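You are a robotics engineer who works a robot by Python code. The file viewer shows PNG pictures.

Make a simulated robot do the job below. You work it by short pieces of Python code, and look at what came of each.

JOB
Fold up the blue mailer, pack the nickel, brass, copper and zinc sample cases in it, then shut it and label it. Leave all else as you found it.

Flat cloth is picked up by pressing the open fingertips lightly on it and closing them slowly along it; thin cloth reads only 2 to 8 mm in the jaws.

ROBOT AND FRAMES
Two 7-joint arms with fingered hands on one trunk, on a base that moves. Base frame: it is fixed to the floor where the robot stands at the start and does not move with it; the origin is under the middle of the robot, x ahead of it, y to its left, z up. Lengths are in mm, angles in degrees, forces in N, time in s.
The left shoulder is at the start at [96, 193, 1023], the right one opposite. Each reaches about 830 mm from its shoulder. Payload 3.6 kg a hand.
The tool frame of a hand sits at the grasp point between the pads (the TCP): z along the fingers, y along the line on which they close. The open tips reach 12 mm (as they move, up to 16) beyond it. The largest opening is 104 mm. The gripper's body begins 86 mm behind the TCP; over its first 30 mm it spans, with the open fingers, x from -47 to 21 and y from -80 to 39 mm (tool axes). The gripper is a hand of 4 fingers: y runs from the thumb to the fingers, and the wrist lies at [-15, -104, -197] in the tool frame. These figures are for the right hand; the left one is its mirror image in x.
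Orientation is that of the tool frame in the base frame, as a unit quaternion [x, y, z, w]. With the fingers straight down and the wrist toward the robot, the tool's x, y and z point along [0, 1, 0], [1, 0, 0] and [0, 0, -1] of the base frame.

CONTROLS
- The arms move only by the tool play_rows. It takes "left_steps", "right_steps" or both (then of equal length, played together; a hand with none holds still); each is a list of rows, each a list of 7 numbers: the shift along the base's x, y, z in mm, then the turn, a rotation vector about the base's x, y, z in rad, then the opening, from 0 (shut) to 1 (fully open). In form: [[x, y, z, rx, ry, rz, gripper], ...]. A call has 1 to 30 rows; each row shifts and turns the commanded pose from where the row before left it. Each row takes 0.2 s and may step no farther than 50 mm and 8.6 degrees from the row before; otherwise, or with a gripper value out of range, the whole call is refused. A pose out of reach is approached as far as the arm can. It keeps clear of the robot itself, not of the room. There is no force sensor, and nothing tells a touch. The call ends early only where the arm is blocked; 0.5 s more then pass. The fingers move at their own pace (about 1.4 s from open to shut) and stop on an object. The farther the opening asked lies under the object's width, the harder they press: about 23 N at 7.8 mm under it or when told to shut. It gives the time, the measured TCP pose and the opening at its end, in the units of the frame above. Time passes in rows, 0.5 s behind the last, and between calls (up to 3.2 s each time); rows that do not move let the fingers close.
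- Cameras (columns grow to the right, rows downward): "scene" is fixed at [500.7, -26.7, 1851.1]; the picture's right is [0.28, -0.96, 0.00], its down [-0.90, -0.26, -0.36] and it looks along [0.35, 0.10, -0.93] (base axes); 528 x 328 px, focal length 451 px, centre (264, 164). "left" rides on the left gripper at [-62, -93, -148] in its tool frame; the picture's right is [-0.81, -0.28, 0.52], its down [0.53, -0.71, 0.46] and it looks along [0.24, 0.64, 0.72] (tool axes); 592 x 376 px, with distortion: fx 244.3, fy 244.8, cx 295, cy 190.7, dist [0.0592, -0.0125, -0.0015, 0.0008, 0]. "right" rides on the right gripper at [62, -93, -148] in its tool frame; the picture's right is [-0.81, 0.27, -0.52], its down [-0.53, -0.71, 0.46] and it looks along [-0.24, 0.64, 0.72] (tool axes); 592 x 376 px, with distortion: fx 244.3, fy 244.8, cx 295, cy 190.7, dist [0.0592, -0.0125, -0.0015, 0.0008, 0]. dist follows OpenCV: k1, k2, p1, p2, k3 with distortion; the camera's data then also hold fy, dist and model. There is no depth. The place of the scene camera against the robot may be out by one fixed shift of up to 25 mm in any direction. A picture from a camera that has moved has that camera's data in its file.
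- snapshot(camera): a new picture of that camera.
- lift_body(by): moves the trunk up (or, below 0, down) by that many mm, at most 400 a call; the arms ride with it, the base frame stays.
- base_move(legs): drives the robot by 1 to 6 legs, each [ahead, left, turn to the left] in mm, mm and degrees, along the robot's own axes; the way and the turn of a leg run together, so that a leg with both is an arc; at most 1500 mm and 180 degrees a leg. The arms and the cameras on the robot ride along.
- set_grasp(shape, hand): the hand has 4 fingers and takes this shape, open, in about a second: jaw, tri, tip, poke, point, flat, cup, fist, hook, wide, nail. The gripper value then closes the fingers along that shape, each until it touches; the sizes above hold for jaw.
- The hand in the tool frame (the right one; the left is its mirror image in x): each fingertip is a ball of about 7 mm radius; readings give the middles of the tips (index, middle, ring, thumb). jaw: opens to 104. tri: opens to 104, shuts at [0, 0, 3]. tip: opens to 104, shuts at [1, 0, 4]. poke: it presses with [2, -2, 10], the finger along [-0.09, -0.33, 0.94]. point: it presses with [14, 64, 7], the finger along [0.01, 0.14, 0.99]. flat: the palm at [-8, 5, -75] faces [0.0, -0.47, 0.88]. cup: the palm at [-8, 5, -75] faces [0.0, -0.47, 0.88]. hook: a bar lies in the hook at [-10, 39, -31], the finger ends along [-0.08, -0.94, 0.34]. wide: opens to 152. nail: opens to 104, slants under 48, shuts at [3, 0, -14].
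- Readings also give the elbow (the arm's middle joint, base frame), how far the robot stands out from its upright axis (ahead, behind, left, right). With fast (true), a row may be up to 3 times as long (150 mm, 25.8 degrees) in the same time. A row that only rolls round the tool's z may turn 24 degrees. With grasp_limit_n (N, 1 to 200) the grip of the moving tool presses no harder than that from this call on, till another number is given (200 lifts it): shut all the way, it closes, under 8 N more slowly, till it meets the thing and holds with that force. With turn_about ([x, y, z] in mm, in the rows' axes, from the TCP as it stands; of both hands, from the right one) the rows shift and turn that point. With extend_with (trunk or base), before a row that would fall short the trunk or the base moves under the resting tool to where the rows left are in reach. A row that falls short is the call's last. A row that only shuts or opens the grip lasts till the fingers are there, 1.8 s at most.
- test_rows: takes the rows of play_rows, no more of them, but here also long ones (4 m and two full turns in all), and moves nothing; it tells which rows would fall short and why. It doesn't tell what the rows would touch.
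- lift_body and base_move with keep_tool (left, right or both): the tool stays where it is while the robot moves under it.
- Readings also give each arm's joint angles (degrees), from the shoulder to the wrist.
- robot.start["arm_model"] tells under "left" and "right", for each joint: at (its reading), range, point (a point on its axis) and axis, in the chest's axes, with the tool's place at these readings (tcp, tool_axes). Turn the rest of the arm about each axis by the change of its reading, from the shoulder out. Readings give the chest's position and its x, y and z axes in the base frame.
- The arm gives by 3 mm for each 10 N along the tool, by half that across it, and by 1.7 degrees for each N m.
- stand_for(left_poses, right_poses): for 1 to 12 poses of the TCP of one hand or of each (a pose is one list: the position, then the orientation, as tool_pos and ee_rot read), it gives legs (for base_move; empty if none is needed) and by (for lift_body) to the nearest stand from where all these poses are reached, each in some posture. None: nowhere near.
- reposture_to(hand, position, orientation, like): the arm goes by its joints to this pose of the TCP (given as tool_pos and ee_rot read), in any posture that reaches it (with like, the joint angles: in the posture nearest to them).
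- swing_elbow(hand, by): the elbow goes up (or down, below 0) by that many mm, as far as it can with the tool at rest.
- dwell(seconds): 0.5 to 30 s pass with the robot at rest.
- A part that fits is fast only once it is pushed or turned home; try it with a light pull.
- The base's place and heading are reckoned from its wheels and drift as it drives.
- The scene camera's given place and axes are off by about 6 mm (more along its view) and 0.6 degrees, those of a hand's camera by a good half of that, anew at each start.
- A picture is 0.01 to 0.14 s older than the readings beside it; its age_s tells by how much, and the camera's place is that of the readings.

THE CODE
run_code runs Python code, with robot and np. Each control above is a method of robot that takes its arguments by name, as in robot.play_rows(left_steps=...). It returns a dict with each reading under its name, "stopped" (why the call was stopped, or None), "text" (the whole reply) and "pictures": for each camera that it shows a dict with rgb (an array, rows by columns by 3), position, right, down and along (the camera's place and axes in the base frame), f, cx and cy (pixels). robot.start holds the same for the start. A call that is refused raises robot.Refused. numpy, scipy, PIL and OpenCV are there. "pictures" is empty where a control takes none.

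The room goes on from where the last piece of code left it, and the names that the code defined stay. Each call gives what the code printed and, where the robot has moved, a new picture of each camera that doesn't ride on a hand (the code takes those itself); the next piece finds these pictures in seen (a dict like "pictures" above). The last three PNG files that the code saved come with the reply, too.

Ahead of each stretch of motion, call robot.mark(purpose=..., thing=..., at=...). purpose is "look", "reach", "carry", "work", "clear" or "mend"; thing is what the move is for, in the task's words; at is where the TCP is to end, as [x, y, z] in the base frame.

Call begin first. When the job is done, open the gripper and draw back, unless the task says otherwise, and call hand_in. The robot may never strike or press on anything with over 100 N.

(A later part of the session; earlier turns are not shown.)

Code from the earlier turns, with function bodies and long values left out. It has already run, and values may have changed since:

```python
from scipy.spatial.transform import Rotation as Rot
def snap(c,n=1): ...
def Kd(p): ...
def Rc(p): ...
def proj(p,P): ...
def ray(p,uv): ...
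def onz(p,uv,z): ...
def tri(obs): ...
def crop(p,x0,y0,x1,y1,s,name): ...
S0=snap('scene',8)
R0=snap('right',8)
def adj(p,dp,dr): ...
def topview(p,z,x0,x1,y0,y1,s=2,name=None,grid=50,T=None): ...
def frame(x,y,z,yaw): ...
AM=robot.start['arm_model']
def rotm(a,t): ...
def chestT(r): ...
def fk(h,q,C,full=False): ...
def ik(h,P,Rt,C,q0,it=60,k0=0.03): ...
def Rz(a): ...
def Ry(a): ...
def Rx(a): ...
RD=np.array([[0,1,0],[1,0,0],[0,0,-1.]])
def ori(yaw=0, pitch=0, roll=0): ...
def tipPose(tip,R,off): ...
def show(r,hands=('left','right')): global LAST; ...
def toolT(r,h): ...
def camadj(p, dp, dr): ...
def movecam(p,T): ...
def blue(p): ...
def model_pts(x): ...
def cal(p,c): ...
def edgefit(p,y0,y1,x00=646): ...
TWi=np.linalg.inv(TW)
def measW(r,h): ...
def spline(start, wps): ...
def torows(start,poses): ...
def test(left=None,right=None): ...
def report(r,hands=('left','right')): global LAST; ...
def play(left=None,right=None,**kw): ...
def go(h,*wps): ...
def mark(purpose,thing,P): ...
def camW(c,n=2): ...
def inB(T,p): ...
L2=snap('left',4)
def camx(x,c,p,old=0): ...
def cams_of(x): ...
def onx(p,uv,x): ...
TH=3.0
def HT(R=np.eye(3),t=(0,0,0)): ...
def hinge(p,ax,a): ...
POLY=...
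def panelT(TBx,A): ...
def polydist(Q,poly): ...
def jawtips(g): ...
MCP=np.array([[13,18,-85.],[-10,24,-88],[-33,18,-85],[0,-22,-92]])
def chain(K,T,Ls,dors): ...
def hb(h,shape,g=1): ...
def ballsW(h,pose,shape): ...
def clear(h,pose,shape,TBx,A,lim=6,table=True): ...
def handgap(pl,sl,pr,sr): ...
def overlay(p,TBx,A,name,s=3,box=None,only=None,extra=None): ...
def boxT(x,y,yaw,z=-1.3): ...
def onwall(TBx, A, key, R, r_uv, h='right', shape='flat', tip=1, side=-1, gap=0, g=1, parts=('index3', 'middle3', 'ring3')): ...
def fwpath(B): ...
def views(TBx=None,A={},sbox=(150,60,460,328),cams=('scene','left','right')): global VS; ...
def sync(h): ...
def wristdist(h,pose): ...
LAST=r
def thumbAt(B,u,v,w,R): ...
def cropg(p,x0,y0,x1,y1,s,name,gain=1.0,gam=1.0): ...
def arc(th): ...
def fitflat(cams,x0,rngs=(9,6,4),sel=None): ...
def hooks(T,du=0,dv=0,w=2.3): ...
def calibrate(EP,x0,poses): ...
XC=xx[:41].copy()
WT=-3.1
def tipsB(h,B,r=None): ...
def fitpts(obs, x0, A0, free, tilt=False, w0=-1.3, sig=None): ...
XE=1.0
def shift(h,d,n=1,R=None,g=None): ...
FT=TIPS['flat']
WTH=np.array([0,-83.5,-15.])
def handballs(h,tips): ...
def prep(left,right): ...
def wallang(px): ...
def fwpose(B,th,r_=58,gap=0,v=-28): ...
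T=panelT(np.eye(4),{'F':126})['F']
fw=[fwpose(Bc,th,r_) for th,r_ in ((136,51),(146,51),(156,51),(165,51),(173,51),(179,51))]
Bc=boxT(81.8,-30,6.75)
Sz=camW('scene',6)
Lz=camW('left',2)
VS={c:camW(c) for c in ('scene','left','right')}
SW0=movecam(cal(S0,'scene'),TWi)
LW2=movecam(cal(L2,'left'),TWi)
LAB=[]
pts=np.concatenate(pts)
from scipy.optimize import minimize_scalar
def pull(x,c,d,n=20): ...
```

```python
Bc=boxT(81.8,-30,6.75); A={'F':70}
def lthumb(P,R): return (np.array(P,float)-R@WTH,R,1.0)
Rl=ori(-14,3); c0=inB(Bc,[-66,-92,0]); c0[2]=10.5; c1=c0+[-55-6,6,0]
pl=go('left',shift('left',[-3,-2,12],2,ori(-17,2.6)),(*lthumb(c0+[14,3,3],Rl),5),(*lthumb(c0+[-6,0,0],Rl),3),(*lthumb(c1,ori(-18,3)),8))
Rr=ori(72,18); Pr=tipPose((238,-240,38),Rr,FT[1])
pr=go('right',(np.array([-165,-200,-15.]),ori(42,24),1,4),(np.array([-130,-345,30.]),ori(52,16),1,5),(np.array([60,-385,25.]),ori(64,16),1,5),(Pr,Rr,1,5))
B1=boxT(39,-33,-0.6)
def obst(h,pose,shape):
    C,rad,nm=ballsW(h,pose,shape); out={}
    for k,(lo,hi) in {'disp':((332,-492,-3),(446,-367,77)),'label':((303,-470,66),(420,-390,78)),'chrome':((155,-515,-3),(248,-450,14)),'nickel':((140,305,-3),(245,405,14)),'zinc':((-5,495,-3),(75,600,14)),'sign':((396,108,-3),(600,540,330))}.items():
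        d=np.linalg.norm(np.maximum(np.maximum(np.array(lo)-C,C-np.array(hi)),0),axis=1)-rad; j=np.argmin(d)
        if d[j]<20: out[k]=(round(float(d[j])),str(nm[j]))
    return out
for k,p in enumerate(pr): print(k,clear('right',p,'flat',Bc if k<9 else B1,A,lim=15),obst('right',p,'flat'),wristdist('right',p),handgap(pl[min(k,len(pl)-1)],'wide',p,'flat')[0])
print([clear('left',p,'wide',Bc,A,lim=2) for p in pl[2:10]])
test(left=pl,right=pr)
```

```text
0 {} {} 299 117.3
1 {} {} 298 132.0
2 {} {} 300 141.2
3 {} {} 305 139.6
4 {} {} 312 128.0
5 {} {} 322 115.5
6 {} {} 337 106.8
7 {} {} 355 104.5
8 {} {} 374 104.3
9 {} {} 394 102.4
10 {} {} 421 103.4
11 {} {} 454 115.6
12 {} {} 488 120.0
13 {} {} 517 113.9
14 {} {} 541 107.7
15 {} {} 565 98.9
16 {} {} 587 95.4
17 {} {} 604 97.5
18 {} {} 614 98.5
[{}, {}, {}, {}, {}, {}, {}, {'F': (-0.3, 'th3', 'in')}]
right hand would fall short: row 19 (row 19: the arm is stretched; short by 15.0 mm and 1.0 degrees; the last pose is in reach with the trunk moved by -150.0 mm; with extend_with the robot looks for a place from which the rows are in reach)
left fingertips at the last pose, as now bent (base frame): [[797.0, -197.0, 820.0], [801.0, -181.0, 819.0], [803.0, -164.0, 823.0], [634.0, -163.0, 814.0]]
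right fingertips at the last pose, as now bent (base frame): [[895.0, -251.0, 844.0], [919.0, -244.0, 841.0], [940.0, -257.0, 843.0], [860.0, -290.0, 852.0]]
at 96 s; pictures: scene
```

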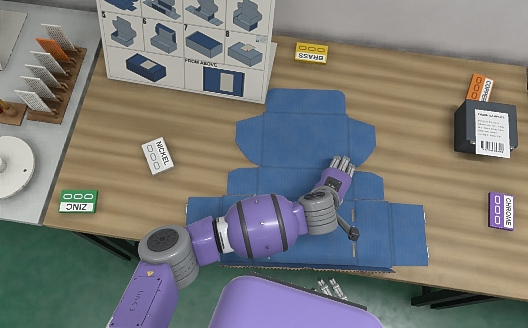

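```python
import inspect
names=['snap','camW','proj','ray','onz','tri','crop','cropg','topview','overlay','views','fitflat','fitpts','boxT','inB','panelT','ori','tipPose','onwall','fwpose','lthumb','jawtips','hb','ballsW','clear','obst','handgap','wristdist','tipsB','fk','ik','chestT','measW','sync','shift','go','spline','torows','test','play','report','mark','HT']
print(POLY)
np.set_printoptions(precision=2,suppress=True)
print('pl',[(np.round(p[0],1)) for p in pl])
print('pr',[(np.round(p[0],1)) for p in pr])
views(Bc,{'F':70})
```

```text
{'base': [(-77.5, -119), (77.5, -119), (77.5, 119), (-77.5, 119)], 'F': [(-77.5, -116.5), (-77.5, 116.5), (-154.7, 116.5), (-154.7, 11), (-147, 8), (-143.5, 0), (-147, -8), (-154.7, -11), (-154.7, -116.5)], 'B': [(77.5, -116.5), (155, -116.5), (155, 116.5), (77.5, 116.5)], 'lid': [(155, -108.5), (305.5, -108.5), (305.5, 108.5), (155, 108.5)], 'tuck': [(305.5, -103), (360, -103), (371, -97), (377, -83), (377, 83), (371, 97), (360, 103), (305.5, 103)], 'eFL': [(-81, 116.5), (-81, 188.3), (-136.5, 188.3), (-149, 164.5), (-153, 116.5)], 'eBL': [(81, 116.5), (81, 188.3), (136.5, 188.3), (149, 164.5), (153, 116.5)], 'oL': [(-78.5, 119), (78.5, 119), (78.5, 196.5), (-78.5, 196.5)], 'sL': [(-75, 196.5), (75, 196.5), (75, 203), (-75, 203)], 'iL': [(-75, 203), (75, 203), (71, 279), (-71, 279)], 'dL': [(158, 108.5), (160, 122), (170, 137), (190, 156), (221, 176), (274.5, 176), (299, 108.5)], 'eFR': [(-81, -116.5), (-81, -188.3), (-136.5, -188.3), (-149, -164.5), (-153, -116.5)], 'eBR': [(81, -116.5), (81, -188.3), (136.5, -188.3), (149, -164.5), (153, -116.5)], 'oR': [(-78.5, -119), (78.5, -119), (78.5, -196.5), (-78.5, -196.5)], 'sR': [(-75, -196.5), (75, -196.5), (75, -203), (-75, -203)], 'iR': [(-75, -203), (75, -203), (71, -279), (-71, -279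)], 'dR': [(158, -108.5), (160, -122), (170, -137), (190, -156), (221, -176), (274.5, -176), (299, -108.5)]}
pl [array([172.5, -89.3,  -2.6]), array([170.4, -90.7,   2.7]), array([165.2, -97.2,   2.8]), array([ 155.7, -110.7,    2.8]), array([ 144. , -126.4,    2.9]), array([ 132.3, -139.8,    2.9]), array([ 122.7, -146.5,    2.9]), array([ 115.6, -148. ,    2.1]), array([ 109.2, -149.1,    0.7]), array([ 102.7, -149.5,   -0.1]), array([  95.4, -149.5,   -0.1]), array([  87.2, -149.4,   -0.1]), array([  78.6, -149.4,   -0.1]), array([  70.2, -149.4,   -0.1]), array([  62.3, -149.3,   -0.1]), array([  55.3, -149.2,   -0.1]), array([  49.8, -149.2,   -0.1]), array([  46.1, -149.1,   -0.1])]
pr [array([-118.4, -126.3,  -24.7]), array([-138.8, -147.9,  -22.3]), array([-157.1, -173.9,  -18.9]), array([-165., -200.,  -15.]), array([-163.3, -228.8,   -7.7]), array([-158.4, -262.7,    3.7]), array([-150.8, -296.7,   16.1]), array([-141.2, -325.8,   26. ]), array([-130., -345.,   30.]), array([-107.8, -357.2,   29.8]), array([ -70. , -368.1,   29.1]), array([ -24.3, -376.9,   28. ]), array([  21.6, -382.8,   26.6]), array([  60., -385.,   25.]), array([  93.7, -380.1,   20.7]), array([ 128.2, -368. ,   12.6]), array([ 159.7, -352.5,    3.1]), array([ 184.5, -337.4,   -5.7]), array([ 198.9, -326.4,  -11.6])]
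at 96 s; pictures: a.png, b.png, c.png
```

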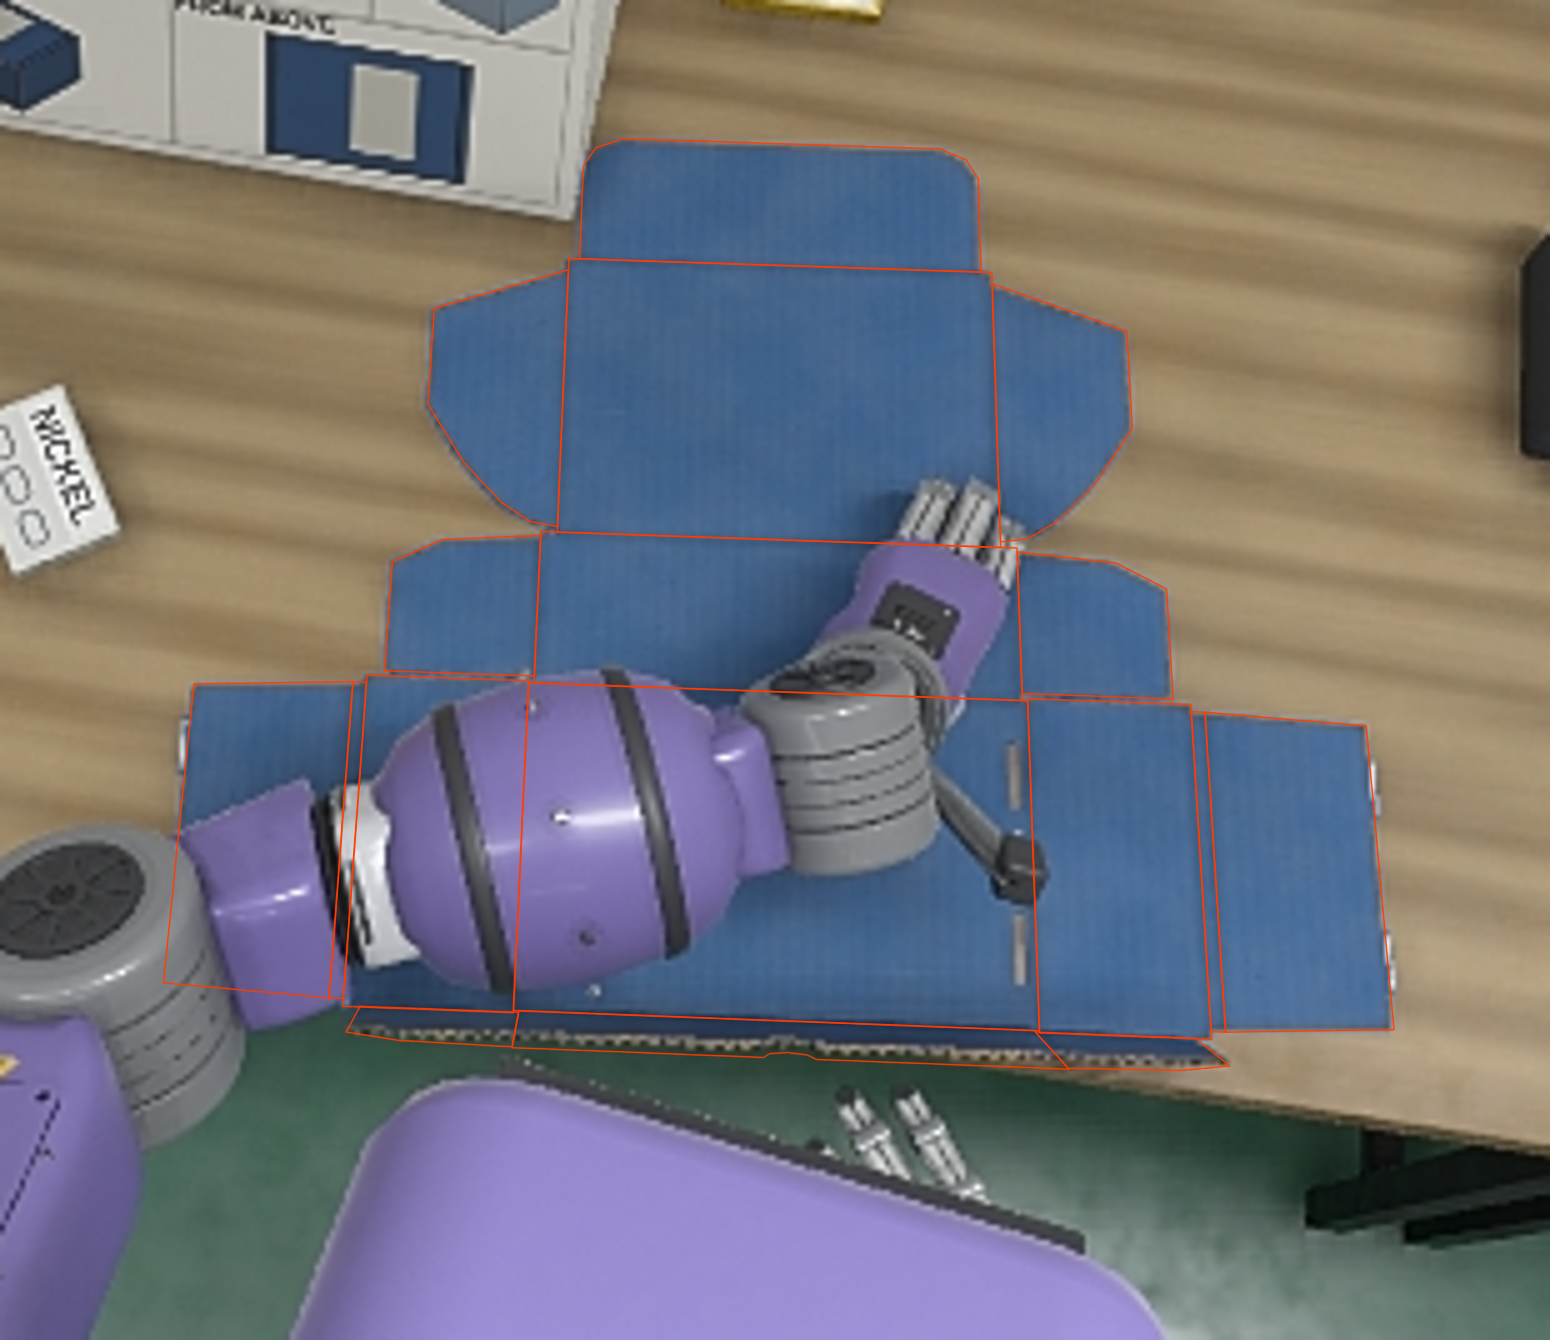

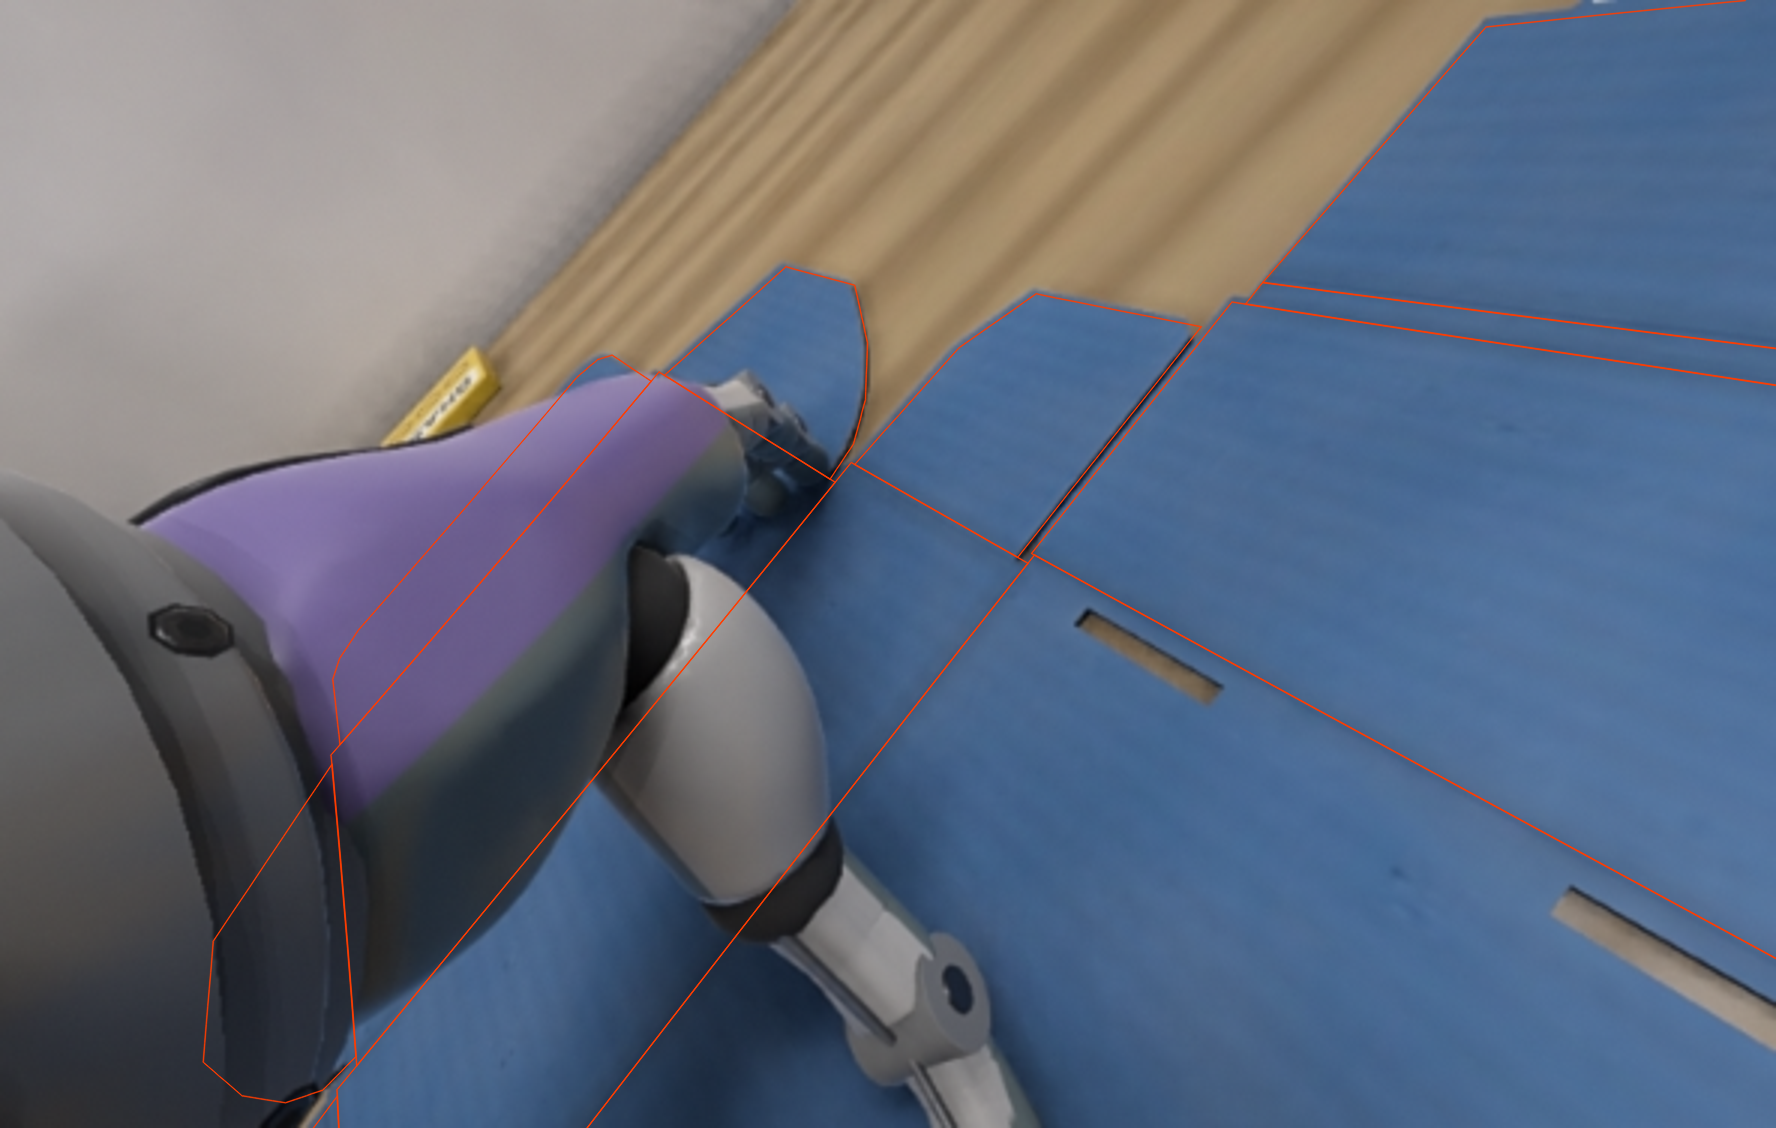

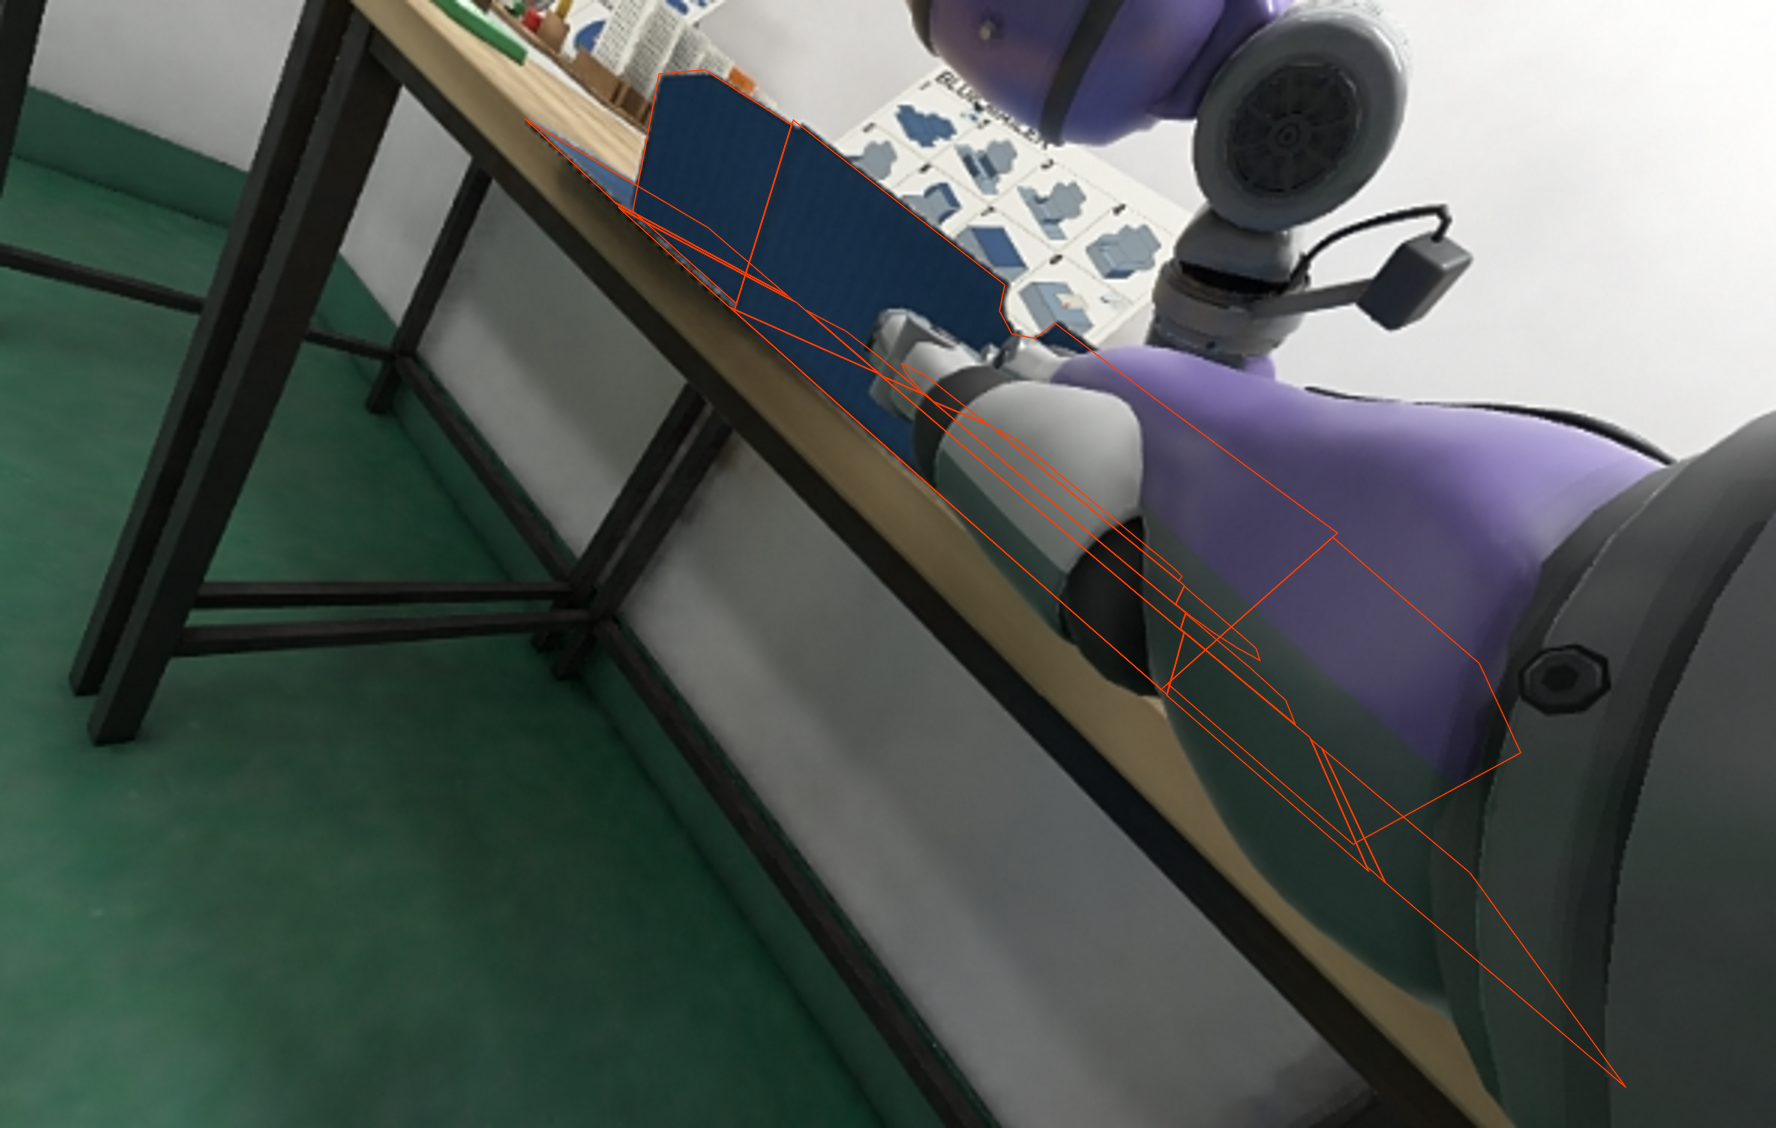

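```python
print(WTH, FT, TH, XE, WT)
print({k:LAST[k] for k in LAST if k not in ('text','pictures')})
print(np.array(AM['right']['range']))
```

```text
[  0.  -83.5 -15. ] [[ 11.6  95.  -23. ]
 [-10.5 105.  -18. ]
 [-32.5  97.  -23. ]
 [ 41.   55.5 -46.5]] 3.0 1.0 -3.1
{'stopped': None, 'clock': 96.2, 'left_tool_pos': [836.6, -100.1, 795.5], 'left_ee_rot': [0.767, 0.642, 0.008, 0.008], 'left_gripper_width': 151.7, 'left_shape': 'wide', 'left_fingertips': [[-6.8, 81.9, -14.8], [11.5, 82.5, -13.3], [28.2, 83.0, -17.2], [0.3, -83.6, -16.0]], 'left_joint angles': [80.3, 5.7, -76.3, 79.0, 21.7, -67.5, 56.1], 'left_elbow': [566.7, 173.0, 1003.3], 'right_tool_pos': [565.5, -165.8, 776.7], 'right_ee_rot': [0.367, 0.896, 0.231, 0.096], 'right_gripper_width': 96.0, 'right_shape': 'flat', 'right_fingertips': [[11.6, 95.8, -25.0], [-10.3, 105.8, -18.1], [-32.9, 98.6, -24.4], [40.2, 56.2, -46.9]], 'right_joint angles': [42.7, 75.0, -93.9, 131.2, 103.7, 40.9, -66.4], 'right_elbow': [439.8, -534.5, 1077.2], "right joints allow a turn about the tool's z of": [150.0, -40.0], 'trunk travel left (down, up)': [-418.0, 119.0], 'robot x, y, heading': [277.7, -64.1, 7.9], 'stands out': [646.0, 260.0, 262.0, 552.0], 'chest position': [325.5, -59.2, 1193.8], 'chest axes': [[0.8832, 0.1278, -0.4513], [-0.1433, 0.9897, -0.0001], [0.4466, 0.0647, 0.8924]]}
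[[ -66.  170.]
 [ -23.  147.]
 [-147.  147.]
 [   2.  144.]
 [-164.  164.]
 [-115.  115.]
 [-172.  172.]]
at 96 s; pictures: none, as the robot has not moved
```

```python
print(MCP)
for sh,g in (('jaw',1),('jaw',0),('flat',1)):
    o,nm=hb('right',sh,g)
    print(sh,g)
    for n_ in dict.fromkeys(nm):
        s=o[nm==n_]; print('  ',n_,s[0].round(0),s[-1].round(0),len(s))
```

```text
[[ 13.  18. -85.]
 [-10.  24. -88.]
 [-33.  18. -85.]
 [  0. -22. -92.]]
jaw 1
   index1 [ 13.  18. -85.  11.] [  9.  45. -44.  10.] 7
   index2 [  9.  45. -44.  10.] [  7.  55. -14.   8.] 5
   index3 [  7.  55. -14.   8.] [ 6. 58.  4.  7.] 4
   palm [ 11.  12. -89.  15.] [ -29.  -58. -137.   22.] 21
   middle1 [-10.  24. -88.  11.] [-10.  62. -45.  10.] 7
   middle2 [-10.  62. -45.  10.] [-11.  65. -14.   8.] 5
   middle3 [-11.  65. -14.   8.] [-11.  59.   4.   7.] 4
   ring1 [-33.  18. -85.  11.] [-30.  55. -48.  10.] 7
   ring2 [-30.  55. -48.  10.] [-29.  62. -18.   8.] 5
   ring3 [-29.  62. -18.   8.] [-28.  60.  -0.   7.] 4
   thball [  1. -34. -74.  20.] [  1. -38. -67.  19.] 2
   th1 [  0. -22. -92.  14.] [  2. -51. -47.  13.] 6
   th2 [  2. -51. -47.  12.] [  1. -58. -21.  11.] 4
   th3 [  1. -58. -21.  10.] [ -0. -59.   2.   8.] 4
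   wrist [ -15.  -68. -149.   37.] [ -15. -104. -197.   52.] 3
   cam [  62.  -97. -155.   19.] [  55. -100. -165.   10.] 6
jaw 0
   index1 [ 13.  18. -85.  11.] [  8.  31. -38.  10.] 7
   index2 [  8.  31. -38.  10.] [ 6. 20. -8.  8.] 5
   index3 [ 6. 20. -8.  8.] [6. 7. 4. 7.] 4
   palm [ 11.  12. -89.  15.] [ -29.  -58. -137.   22.] 21
   middle1 [-10.  24. -88.  11.] [-11.  39. -33.  10.] 7
   middle2 [-11.  39. -33.  10.] [-11.  24.  -6.   8.] 5
   middle3 [-11.  24.  -6.   8.] [-11.   7.   4.   7.] 4
   ring1 [-33.  18. -85.  11.] [-28.  37. -37.  10.] 7
   ring2 [-28.  37. -37.  10.] [-27.  24.  -9.   8.] 5
   ring3 [-27.  24.  -9.   8.] [-27.   8.   0.   7.] 4
   thball [  1. -26. -71.  20.] [  2. -28. -63.  19.] 2
   th1 [  0. -22. -92.  14.] [  4. -32. -39.  13.] 6
   th2 [  4. -32. -39.  12.] [  3. -23. -14.  11.] 4
   th3 [  3. -23. -14.  10.] [ 0. -8.  3.  8.] 4
   wrist [ -15.  -68. -149.   37.] [ -15. -104. -197.   52.] 3
   cam [  62.  -97. -155.   19.] [  55. -100. -165.   10.] 6
flat 1
   index1 [ 13.  18. -85.  11.] [ 12.  57. -56.  10.] 7
   index2 [ 12.  57. -56.  10.] [ 12.  82. -35.   8.] 5
   index3 [ 12.  82. -35.   8.] [ 12.  95. -23.   7.] 4
   palm [ 11.  12. -89.  15.] [ -29.  -58. -137.   22.] 21
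   middle1 [-10.  24. -88.  11.] [-10.  67. -51.  10.] 7
   middle2 [-10.  67. -51.  10.] [-10.  91. -30.   8.] 5
   middle3 [-10.  91. -30.   8.] [-10. 105. -18.   7.] 4
   ring1 [-33.  18. -85.  11.] [-33.  62. -57.  10.] 7
   ring2 [-33.  62. -57.  10.] [-33.  85. -36.   8.] 5
   ring3 [-33.  85. -36.   8.] [-32.  97. -23.   7.] 4
   thball [ 13.  -9. -80.  20.] [ 17.  -5. -75.  19.] 2
   th1 [  0. -22. -92.  14.] [ 32.   9. -62.  13.] 6
   th2 [ 32.   9. -62.  12.] [ 40.  33. -51.  11.] 4
   th3 [ 40.  33. -51.  10.] [ 41.  56. -46.   8.] 4
   wrist [ -15.  -68. -149.   37.] [ -15. -104. -197.   52.] 3
   cam [  62.  -97. -155.   19.] [  55. -100. -165.   10.] 6
at 96 s; pictures: none, as the robot has not moved
```

```python
B1=boxT(39,-33,0)
def dists(C,rad,PT,keys):
    out={}
    for k in keys:
        T=PT[k]; Q=(C-T[:3,3])@T[:3,:3]; e=polydist(Q[:,:2],POLY[k]); out[k]=np.hypot(e,np.maximum(np.abs(Q[:,2])-TH/2,0))-rad
    return out
SW=[panelT(B1,{'F':70,'B':b,'lid':l}) for b,l in ((100,12),(110,12),(117,12),(124,12),(131,12),(138,12),(138,3))]
def holdpose(shape,g,u,v,yaw,pit,roll):
    R=ori(yaw,pit,roll); o,nm=hb('left',shape,g); C=o[:,:3]@R.T; tipsel=np.isin(nm,['index3','middle3','ring3','th3'])
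    j=np.where(tipsel)[0][np.argmin((C[:,2]-o[:,3])[tipsel])]
    P=inB(B1,[u,v,1.5+o[j,3]])-C[j]; return (P,R,g),tipsel
def score(x,shape,g,verbose=False):
    pose,ts=holdpose(shape,g,*x); C,rad,nm=ballsW('left',pose,shape)
    d={}
    for PT in SW:
        for k,v in dists(C,rad,PT,('B','lid','tuck','eBL','dL')).items(): d[k]=min(d.get(k,1e9),v.min())
    for k,v in dists(C,rad,SW[0],('F','eFL')).items(): d[k]=v.min()+3
    far=~np.isin(nm,['index3','middle3','ring3','th3','index2','middle2','ring2','th2'])
    d['floor']=(C[:,2]-rad)[far].min()
    wd=wristdist('left',pose); d['wd']=(wd-255)/2
    if verbose: print(shape,g,np.round(x),{k:round(float(v),1) for k,v in d.items()},wd)
    return min(d.values())
from scipy.optimize import differential_evolution
for shape,g in (('jaw',0.0),('flat',1.0)):
  for vmax in (60,105):
    s=differential_evolution(lambda x:-score(x,shape,g),[(-22,10),(20,vmax),(-110,0),(-10,55),(-40,40)],maxiter=14,popsize=8,seed=1,tol=0.01,polish=False)
    score(s.x,shape,g,True)
```

```text
jaw 0.0 [-19.  38. -11.  34. -28.] {'B': 19.7, 'lid': -11.0, 'tuck': 16.4, 'eBL': 54.3, 'dL': 14.4, 'F': -11.2, 'eFL': 6.8, 'floor': 17.4, 'wd': 42.5} 340
jaw 0.0 [ -5. 105. -70.  42. -21.] {'B': -9.8, 'lid': -9.5, 'tuck': 103.7, 'eBL': -8.6, 'dL': -10.5, 'F': 55.7, 'eFL': 52.2, 'floor': 10.9, 'wd': 92.5} 440
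flat 1.0 [  3.  35. -84.  27. -28.] {'B': 21.0, 'lid': 19.3, 'tuck': 84.9, 'eBL': 14.8, 'dL': 10.1, 'F': 10.4, 'eFL': 9.7, 'floor': 9.4, 'wd': 103.0} 461
flat 1.0 [  5.  96. -85.  23. -24.] {'B': 23.1, 'lid': 28.1, 'tuck': 93.1, 'eBL': 12.3, 'dL': 18.3, 'F': 29.0, 'eFL': 14.7, 'floor': 13.4, 'wd': 106.0} 467
at 96 s; pictures: none, as the robot has not moved
```

```python
def ypr(R):
    e=Rot.from_matrix(R@RD.T).as_euler('ZXY',degrees=True); return np.array([e[0],-e[2],e[1]]).round(1)
print([ypr(pr[i][1]) for i in (3,8,13,18)], [ypr(pl[i][1]) for i in (0,6,17)])
Rh=ori(66,18); Ph=tipPose((215,-240,38),Rh,FT[1])
pr2=go('right',(*pr[3],4),(*pr[8],5),(pr[13][0]+[-5,0,0],ori(58,19),1.0,5),(Ph,Rh,1.0,5))
for i,p in enumerate(pr2):
    t=np.clip((i-7)/10,0,1); Bt=boxT(81.8-43*t,-30-3*t,6.75-7.3*t)
    print(i,p[0].round(0),wristdist('right',p),clear('right',p,'flat',Bt,{'F':70},lim=15),obst('right',p,'flat'),handgap(pl[min(i,17)],'wide',p,'flat')[0])
test(pl,pr2)
```

```text
[array([42., 24.,  0.]), array([52., 16.,  0.]), array([64., 16.,  0.]), array([72., 18.,  0.])] [array([-17.6,   2.4,   0. ]), array([-14.,   3.,   0.]), array([-18.,   3.,   0.])]
0 [-118. -126.  -25.] 299 {} {} 117.3
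1 [-139. -148.  -22.] 298 {} {} 132.0
2 [-157. -174.  -19.] 300 {} {} 141.2
3 [-165. -200.  -15.] 305 {} {} 139.6
4 [-163. -229.   -8.] 312 {} {} 128.0
5 [-158. -263.    4.] 323 {} {} 115.5
6 [-151. -297.   16.] 338 {} {} 106.9
7 [-141. -326.   26.] 356 {} {} 104.5
8 [-130. -345.   30.] 374 {} {} 104.3
9 [-108. -357.   30.] 393 {} {} 102.9
10 [ -70. -368.   29.] 420 {} {} 104.2
11 [ -25. -377.   28.] 450 {} {} 118.4
12 [  20. -383.   27.] 481 {} {} 126.4
13 [  55. -385.   25.] 506 {} {} 122.3
14 [  84. -380.   21.] 525 {} {} 112.8
15 [ 112. -367.   13.] 541 {} {} 100.9
16 [ 137. -350.    3.] 556 {} {} 90.0
17 [ 156. -334.   -6.] 567 {} {} 84.3
18 [ 167. -322.  -12.] 573 {} {} 80.2
every row is in reach
left fingertips at the last pose, as now bent (base frame): [[797.0, -197.0, 820.0], [801.0, -181.0, 819.0], [803.0, -164.0, 823.0], [634.0, -163.0, 814.0]]
right fingertips at the last pose, as now bent (base frame): [[872.0, -252.0, 844.0], [896.0, -247.0, 841.0], [916.0, -262.0, 843.0], [833.0, -287.0, 852.0]]
at 96 s; pictures: scene
```

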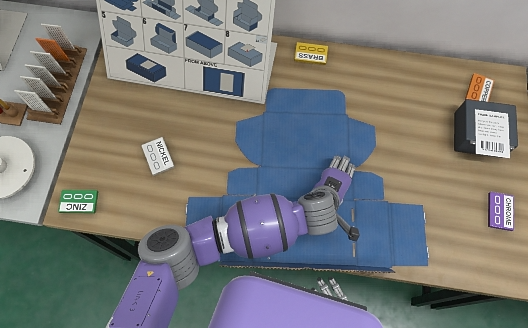

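```python
mark('work','blue mailer: draw it to the table edge to tip up its back',pl[-1][0])
r=play(pl,pr2)
views(B1,{'F':70})
```

```text
t 100.5 stopped: None chest [325.1, -60.8, 1195.2]
left W [  45.81 -146.23   -0.48] err [-0.31  2.9  -0.37] [ 0.17 -0.05  0.25] w 151.6 q [77.3, 0.6, -88.5, 95.8, 12.4, -83.9, 75.4] 
   tips [[-6.8, 81.9, -14.8], [11.5, 82.5, -13.3], [28.2, 83.0, -17.2], [-0.4, -83.2, -14.7]]
right W [ 166.64 -321.98  -12.58] err [-0.41 -0.1  -1.01] [ 0.19 -0.19  0.07] w 96.0 q [67.3, 49.4, -42.5, 46.4, -57.8, 71.2, 83.2] 
   tips [[11.6, 95.8, -25.0], [-10.3, 105.8, -18.1], [-32.9, 98.6, -24.4], [40.2, 56.2, -46.9]]
at 100 s; pictures: scene, a.png, b.png, c.png
```

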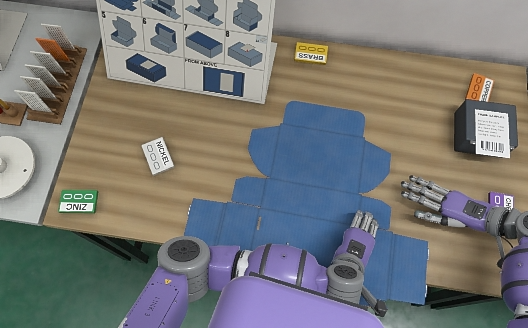

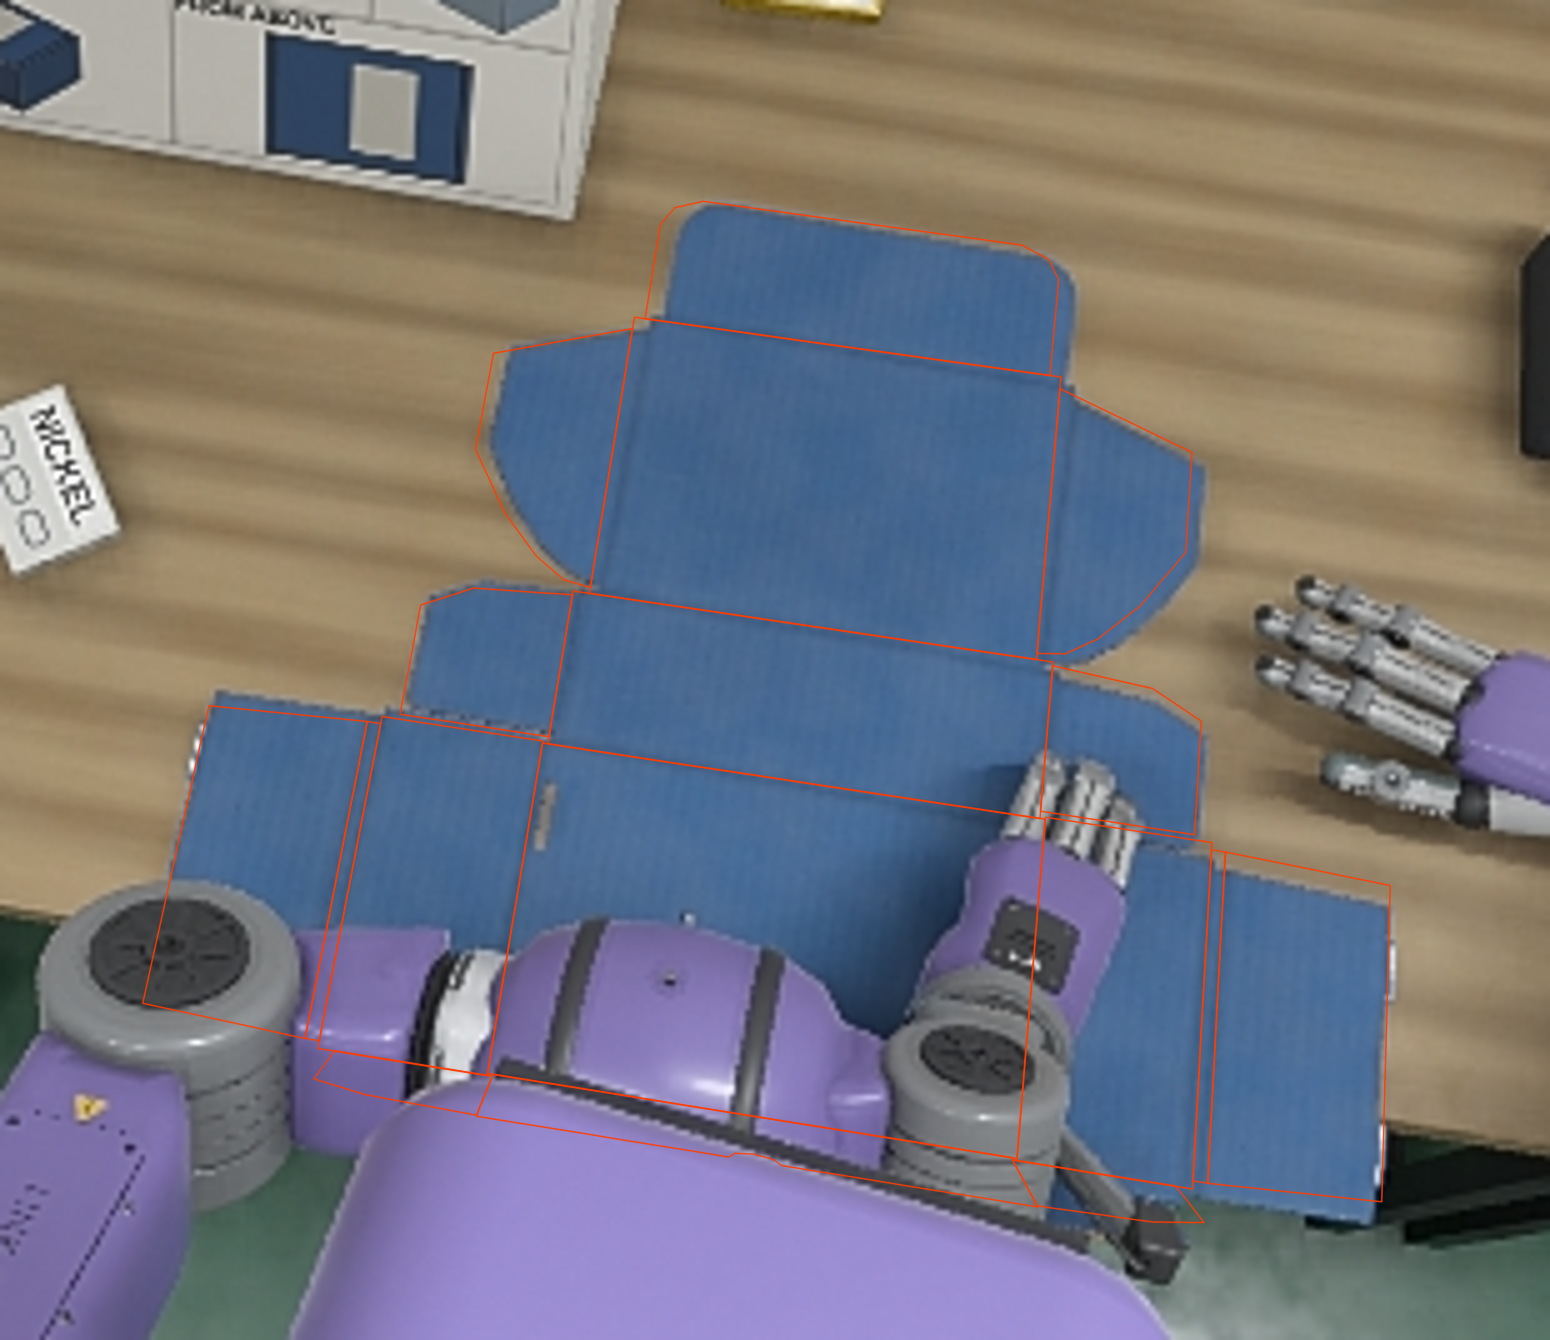

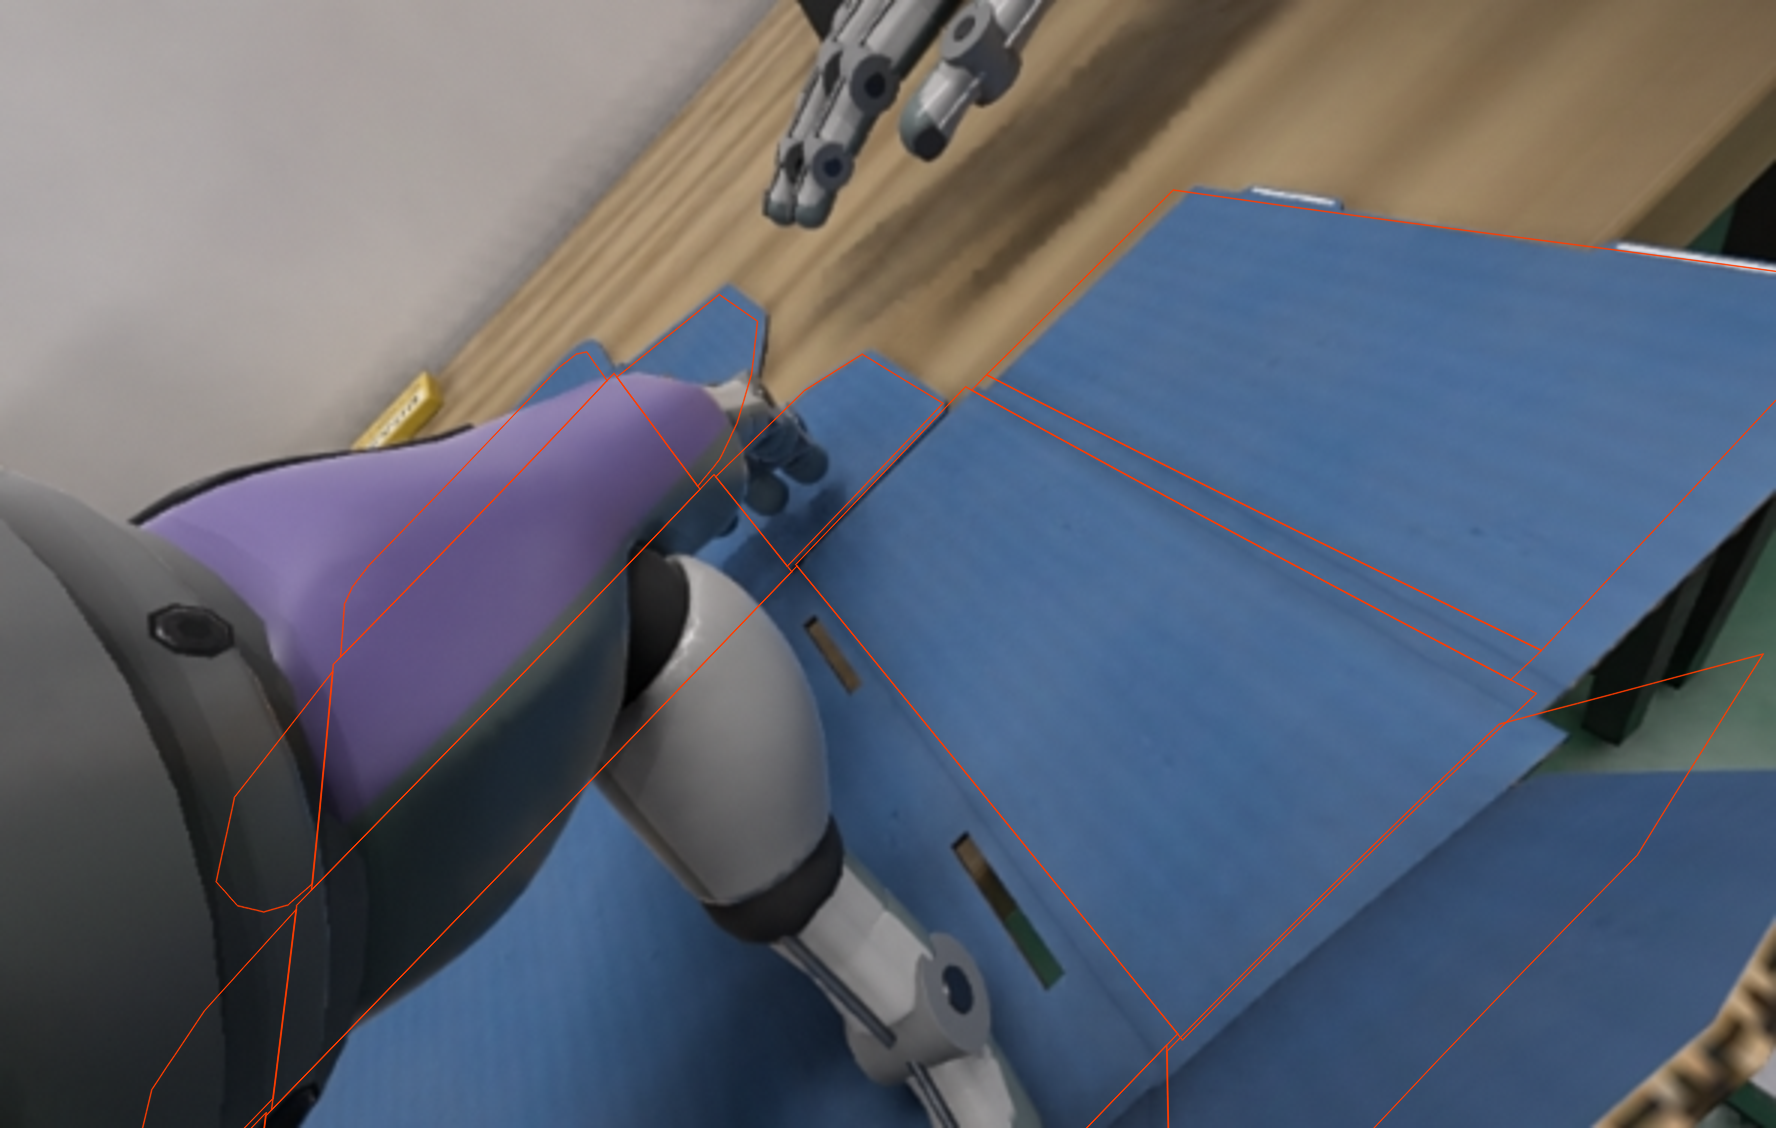

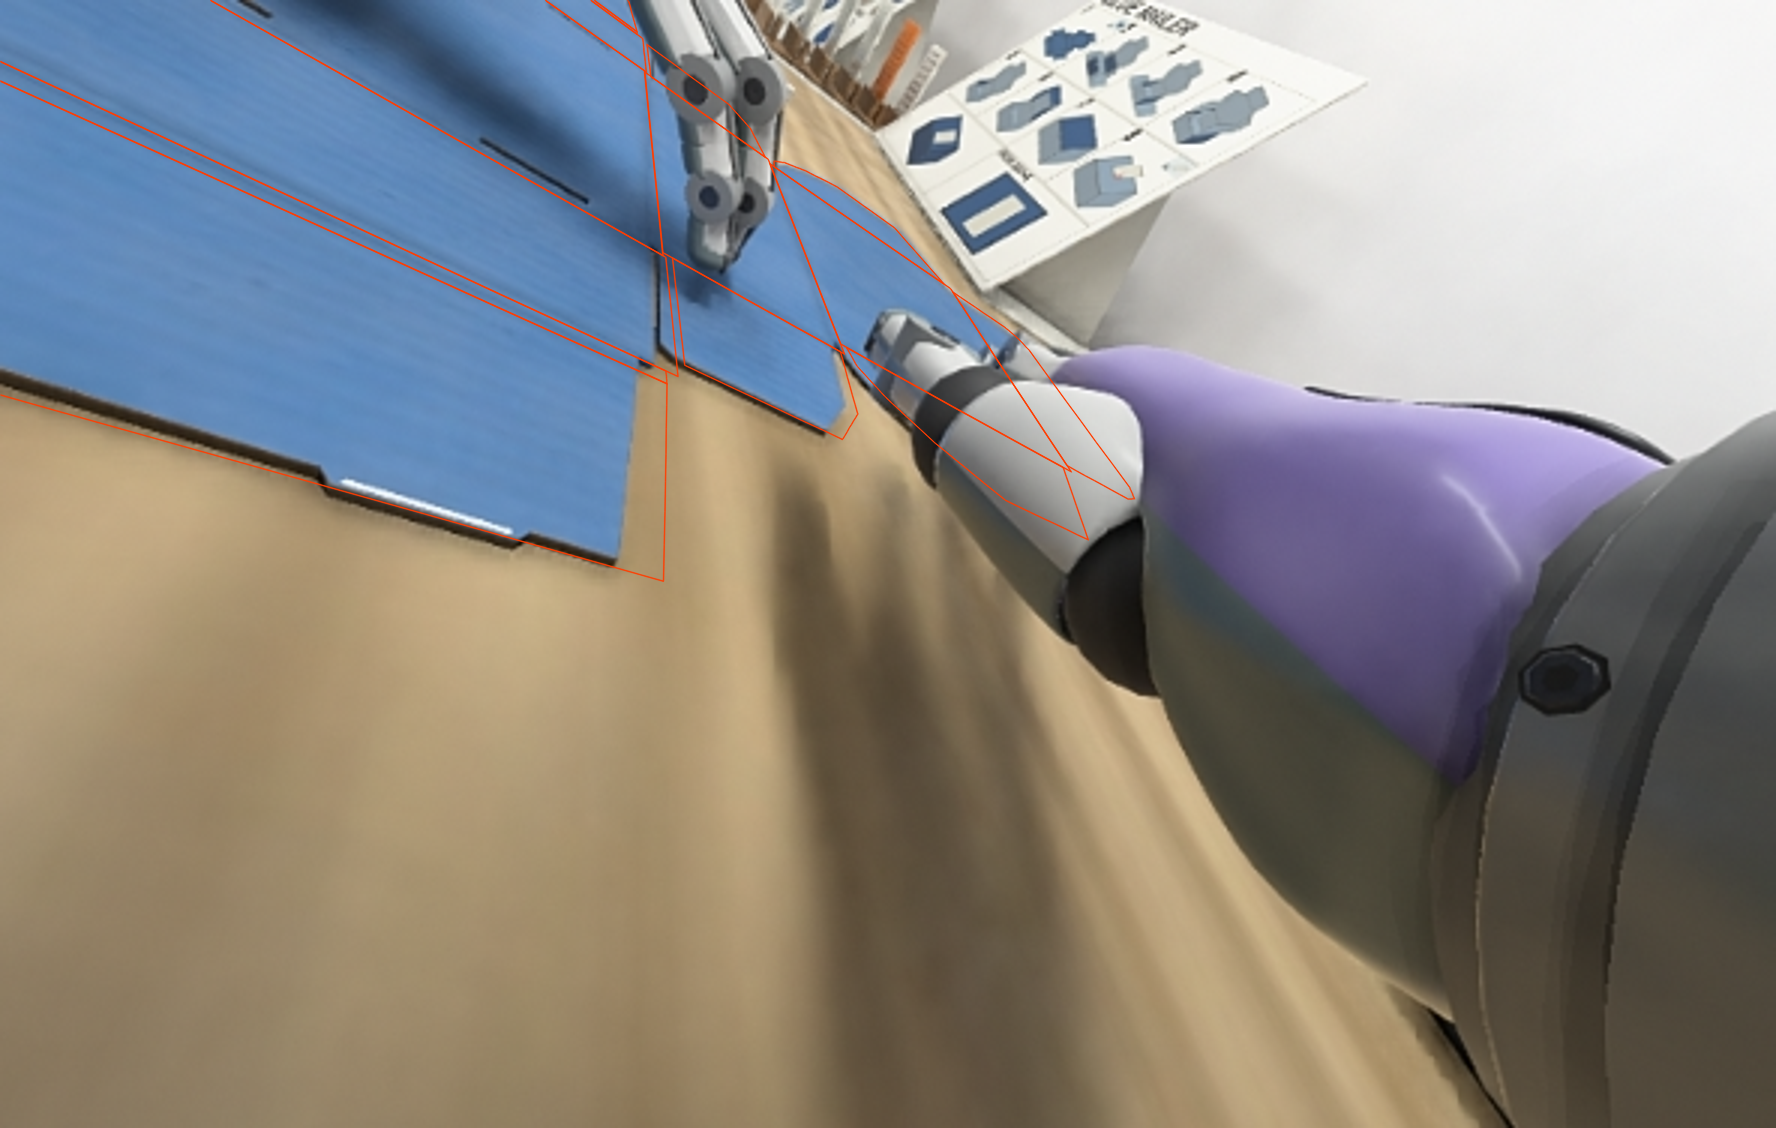

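```python
x=fitflat([VS['scene']],[38,-33,-1.8])
L_,R_=VS['left'],VS['right']
obs=[(L_,'oR',(-78.5,-196.5,1.5),(1568/3,736/3)),(L_,'base',(-57,-108.8,1.5),(1047/3,989/3)),(L_,'base',(57,-108.8,1.5),(804/3,623/3)),
     (R_,'iR',(71,-279,1.5),(616/3,556/3)),(R_,'eBR',(81,-188.3,1.5),(660/3,344/3)),(R_,'eBR',(136.5,-188.3,1.5),(823/3,428/3)),(L_,'iR',(71,-279,1.5),(1192/3,187/3))]
xb,_=fitpts(obs,np.array([38,-33,-1.8]),{'F':70},[])
```

```text
fit [36.71, -31.87, -1.82] 132 0.17
pose [38.06, -31.17, -1.7] {} res [0.2, 0.6, 0.1, 3.0, -0.5, 2.3, 1.2, 2.3, 1.6, 2.3, 2.2, 1.2, 1.5, 0.4]
at 100 s; pictures: none, as the robot has not moved
```

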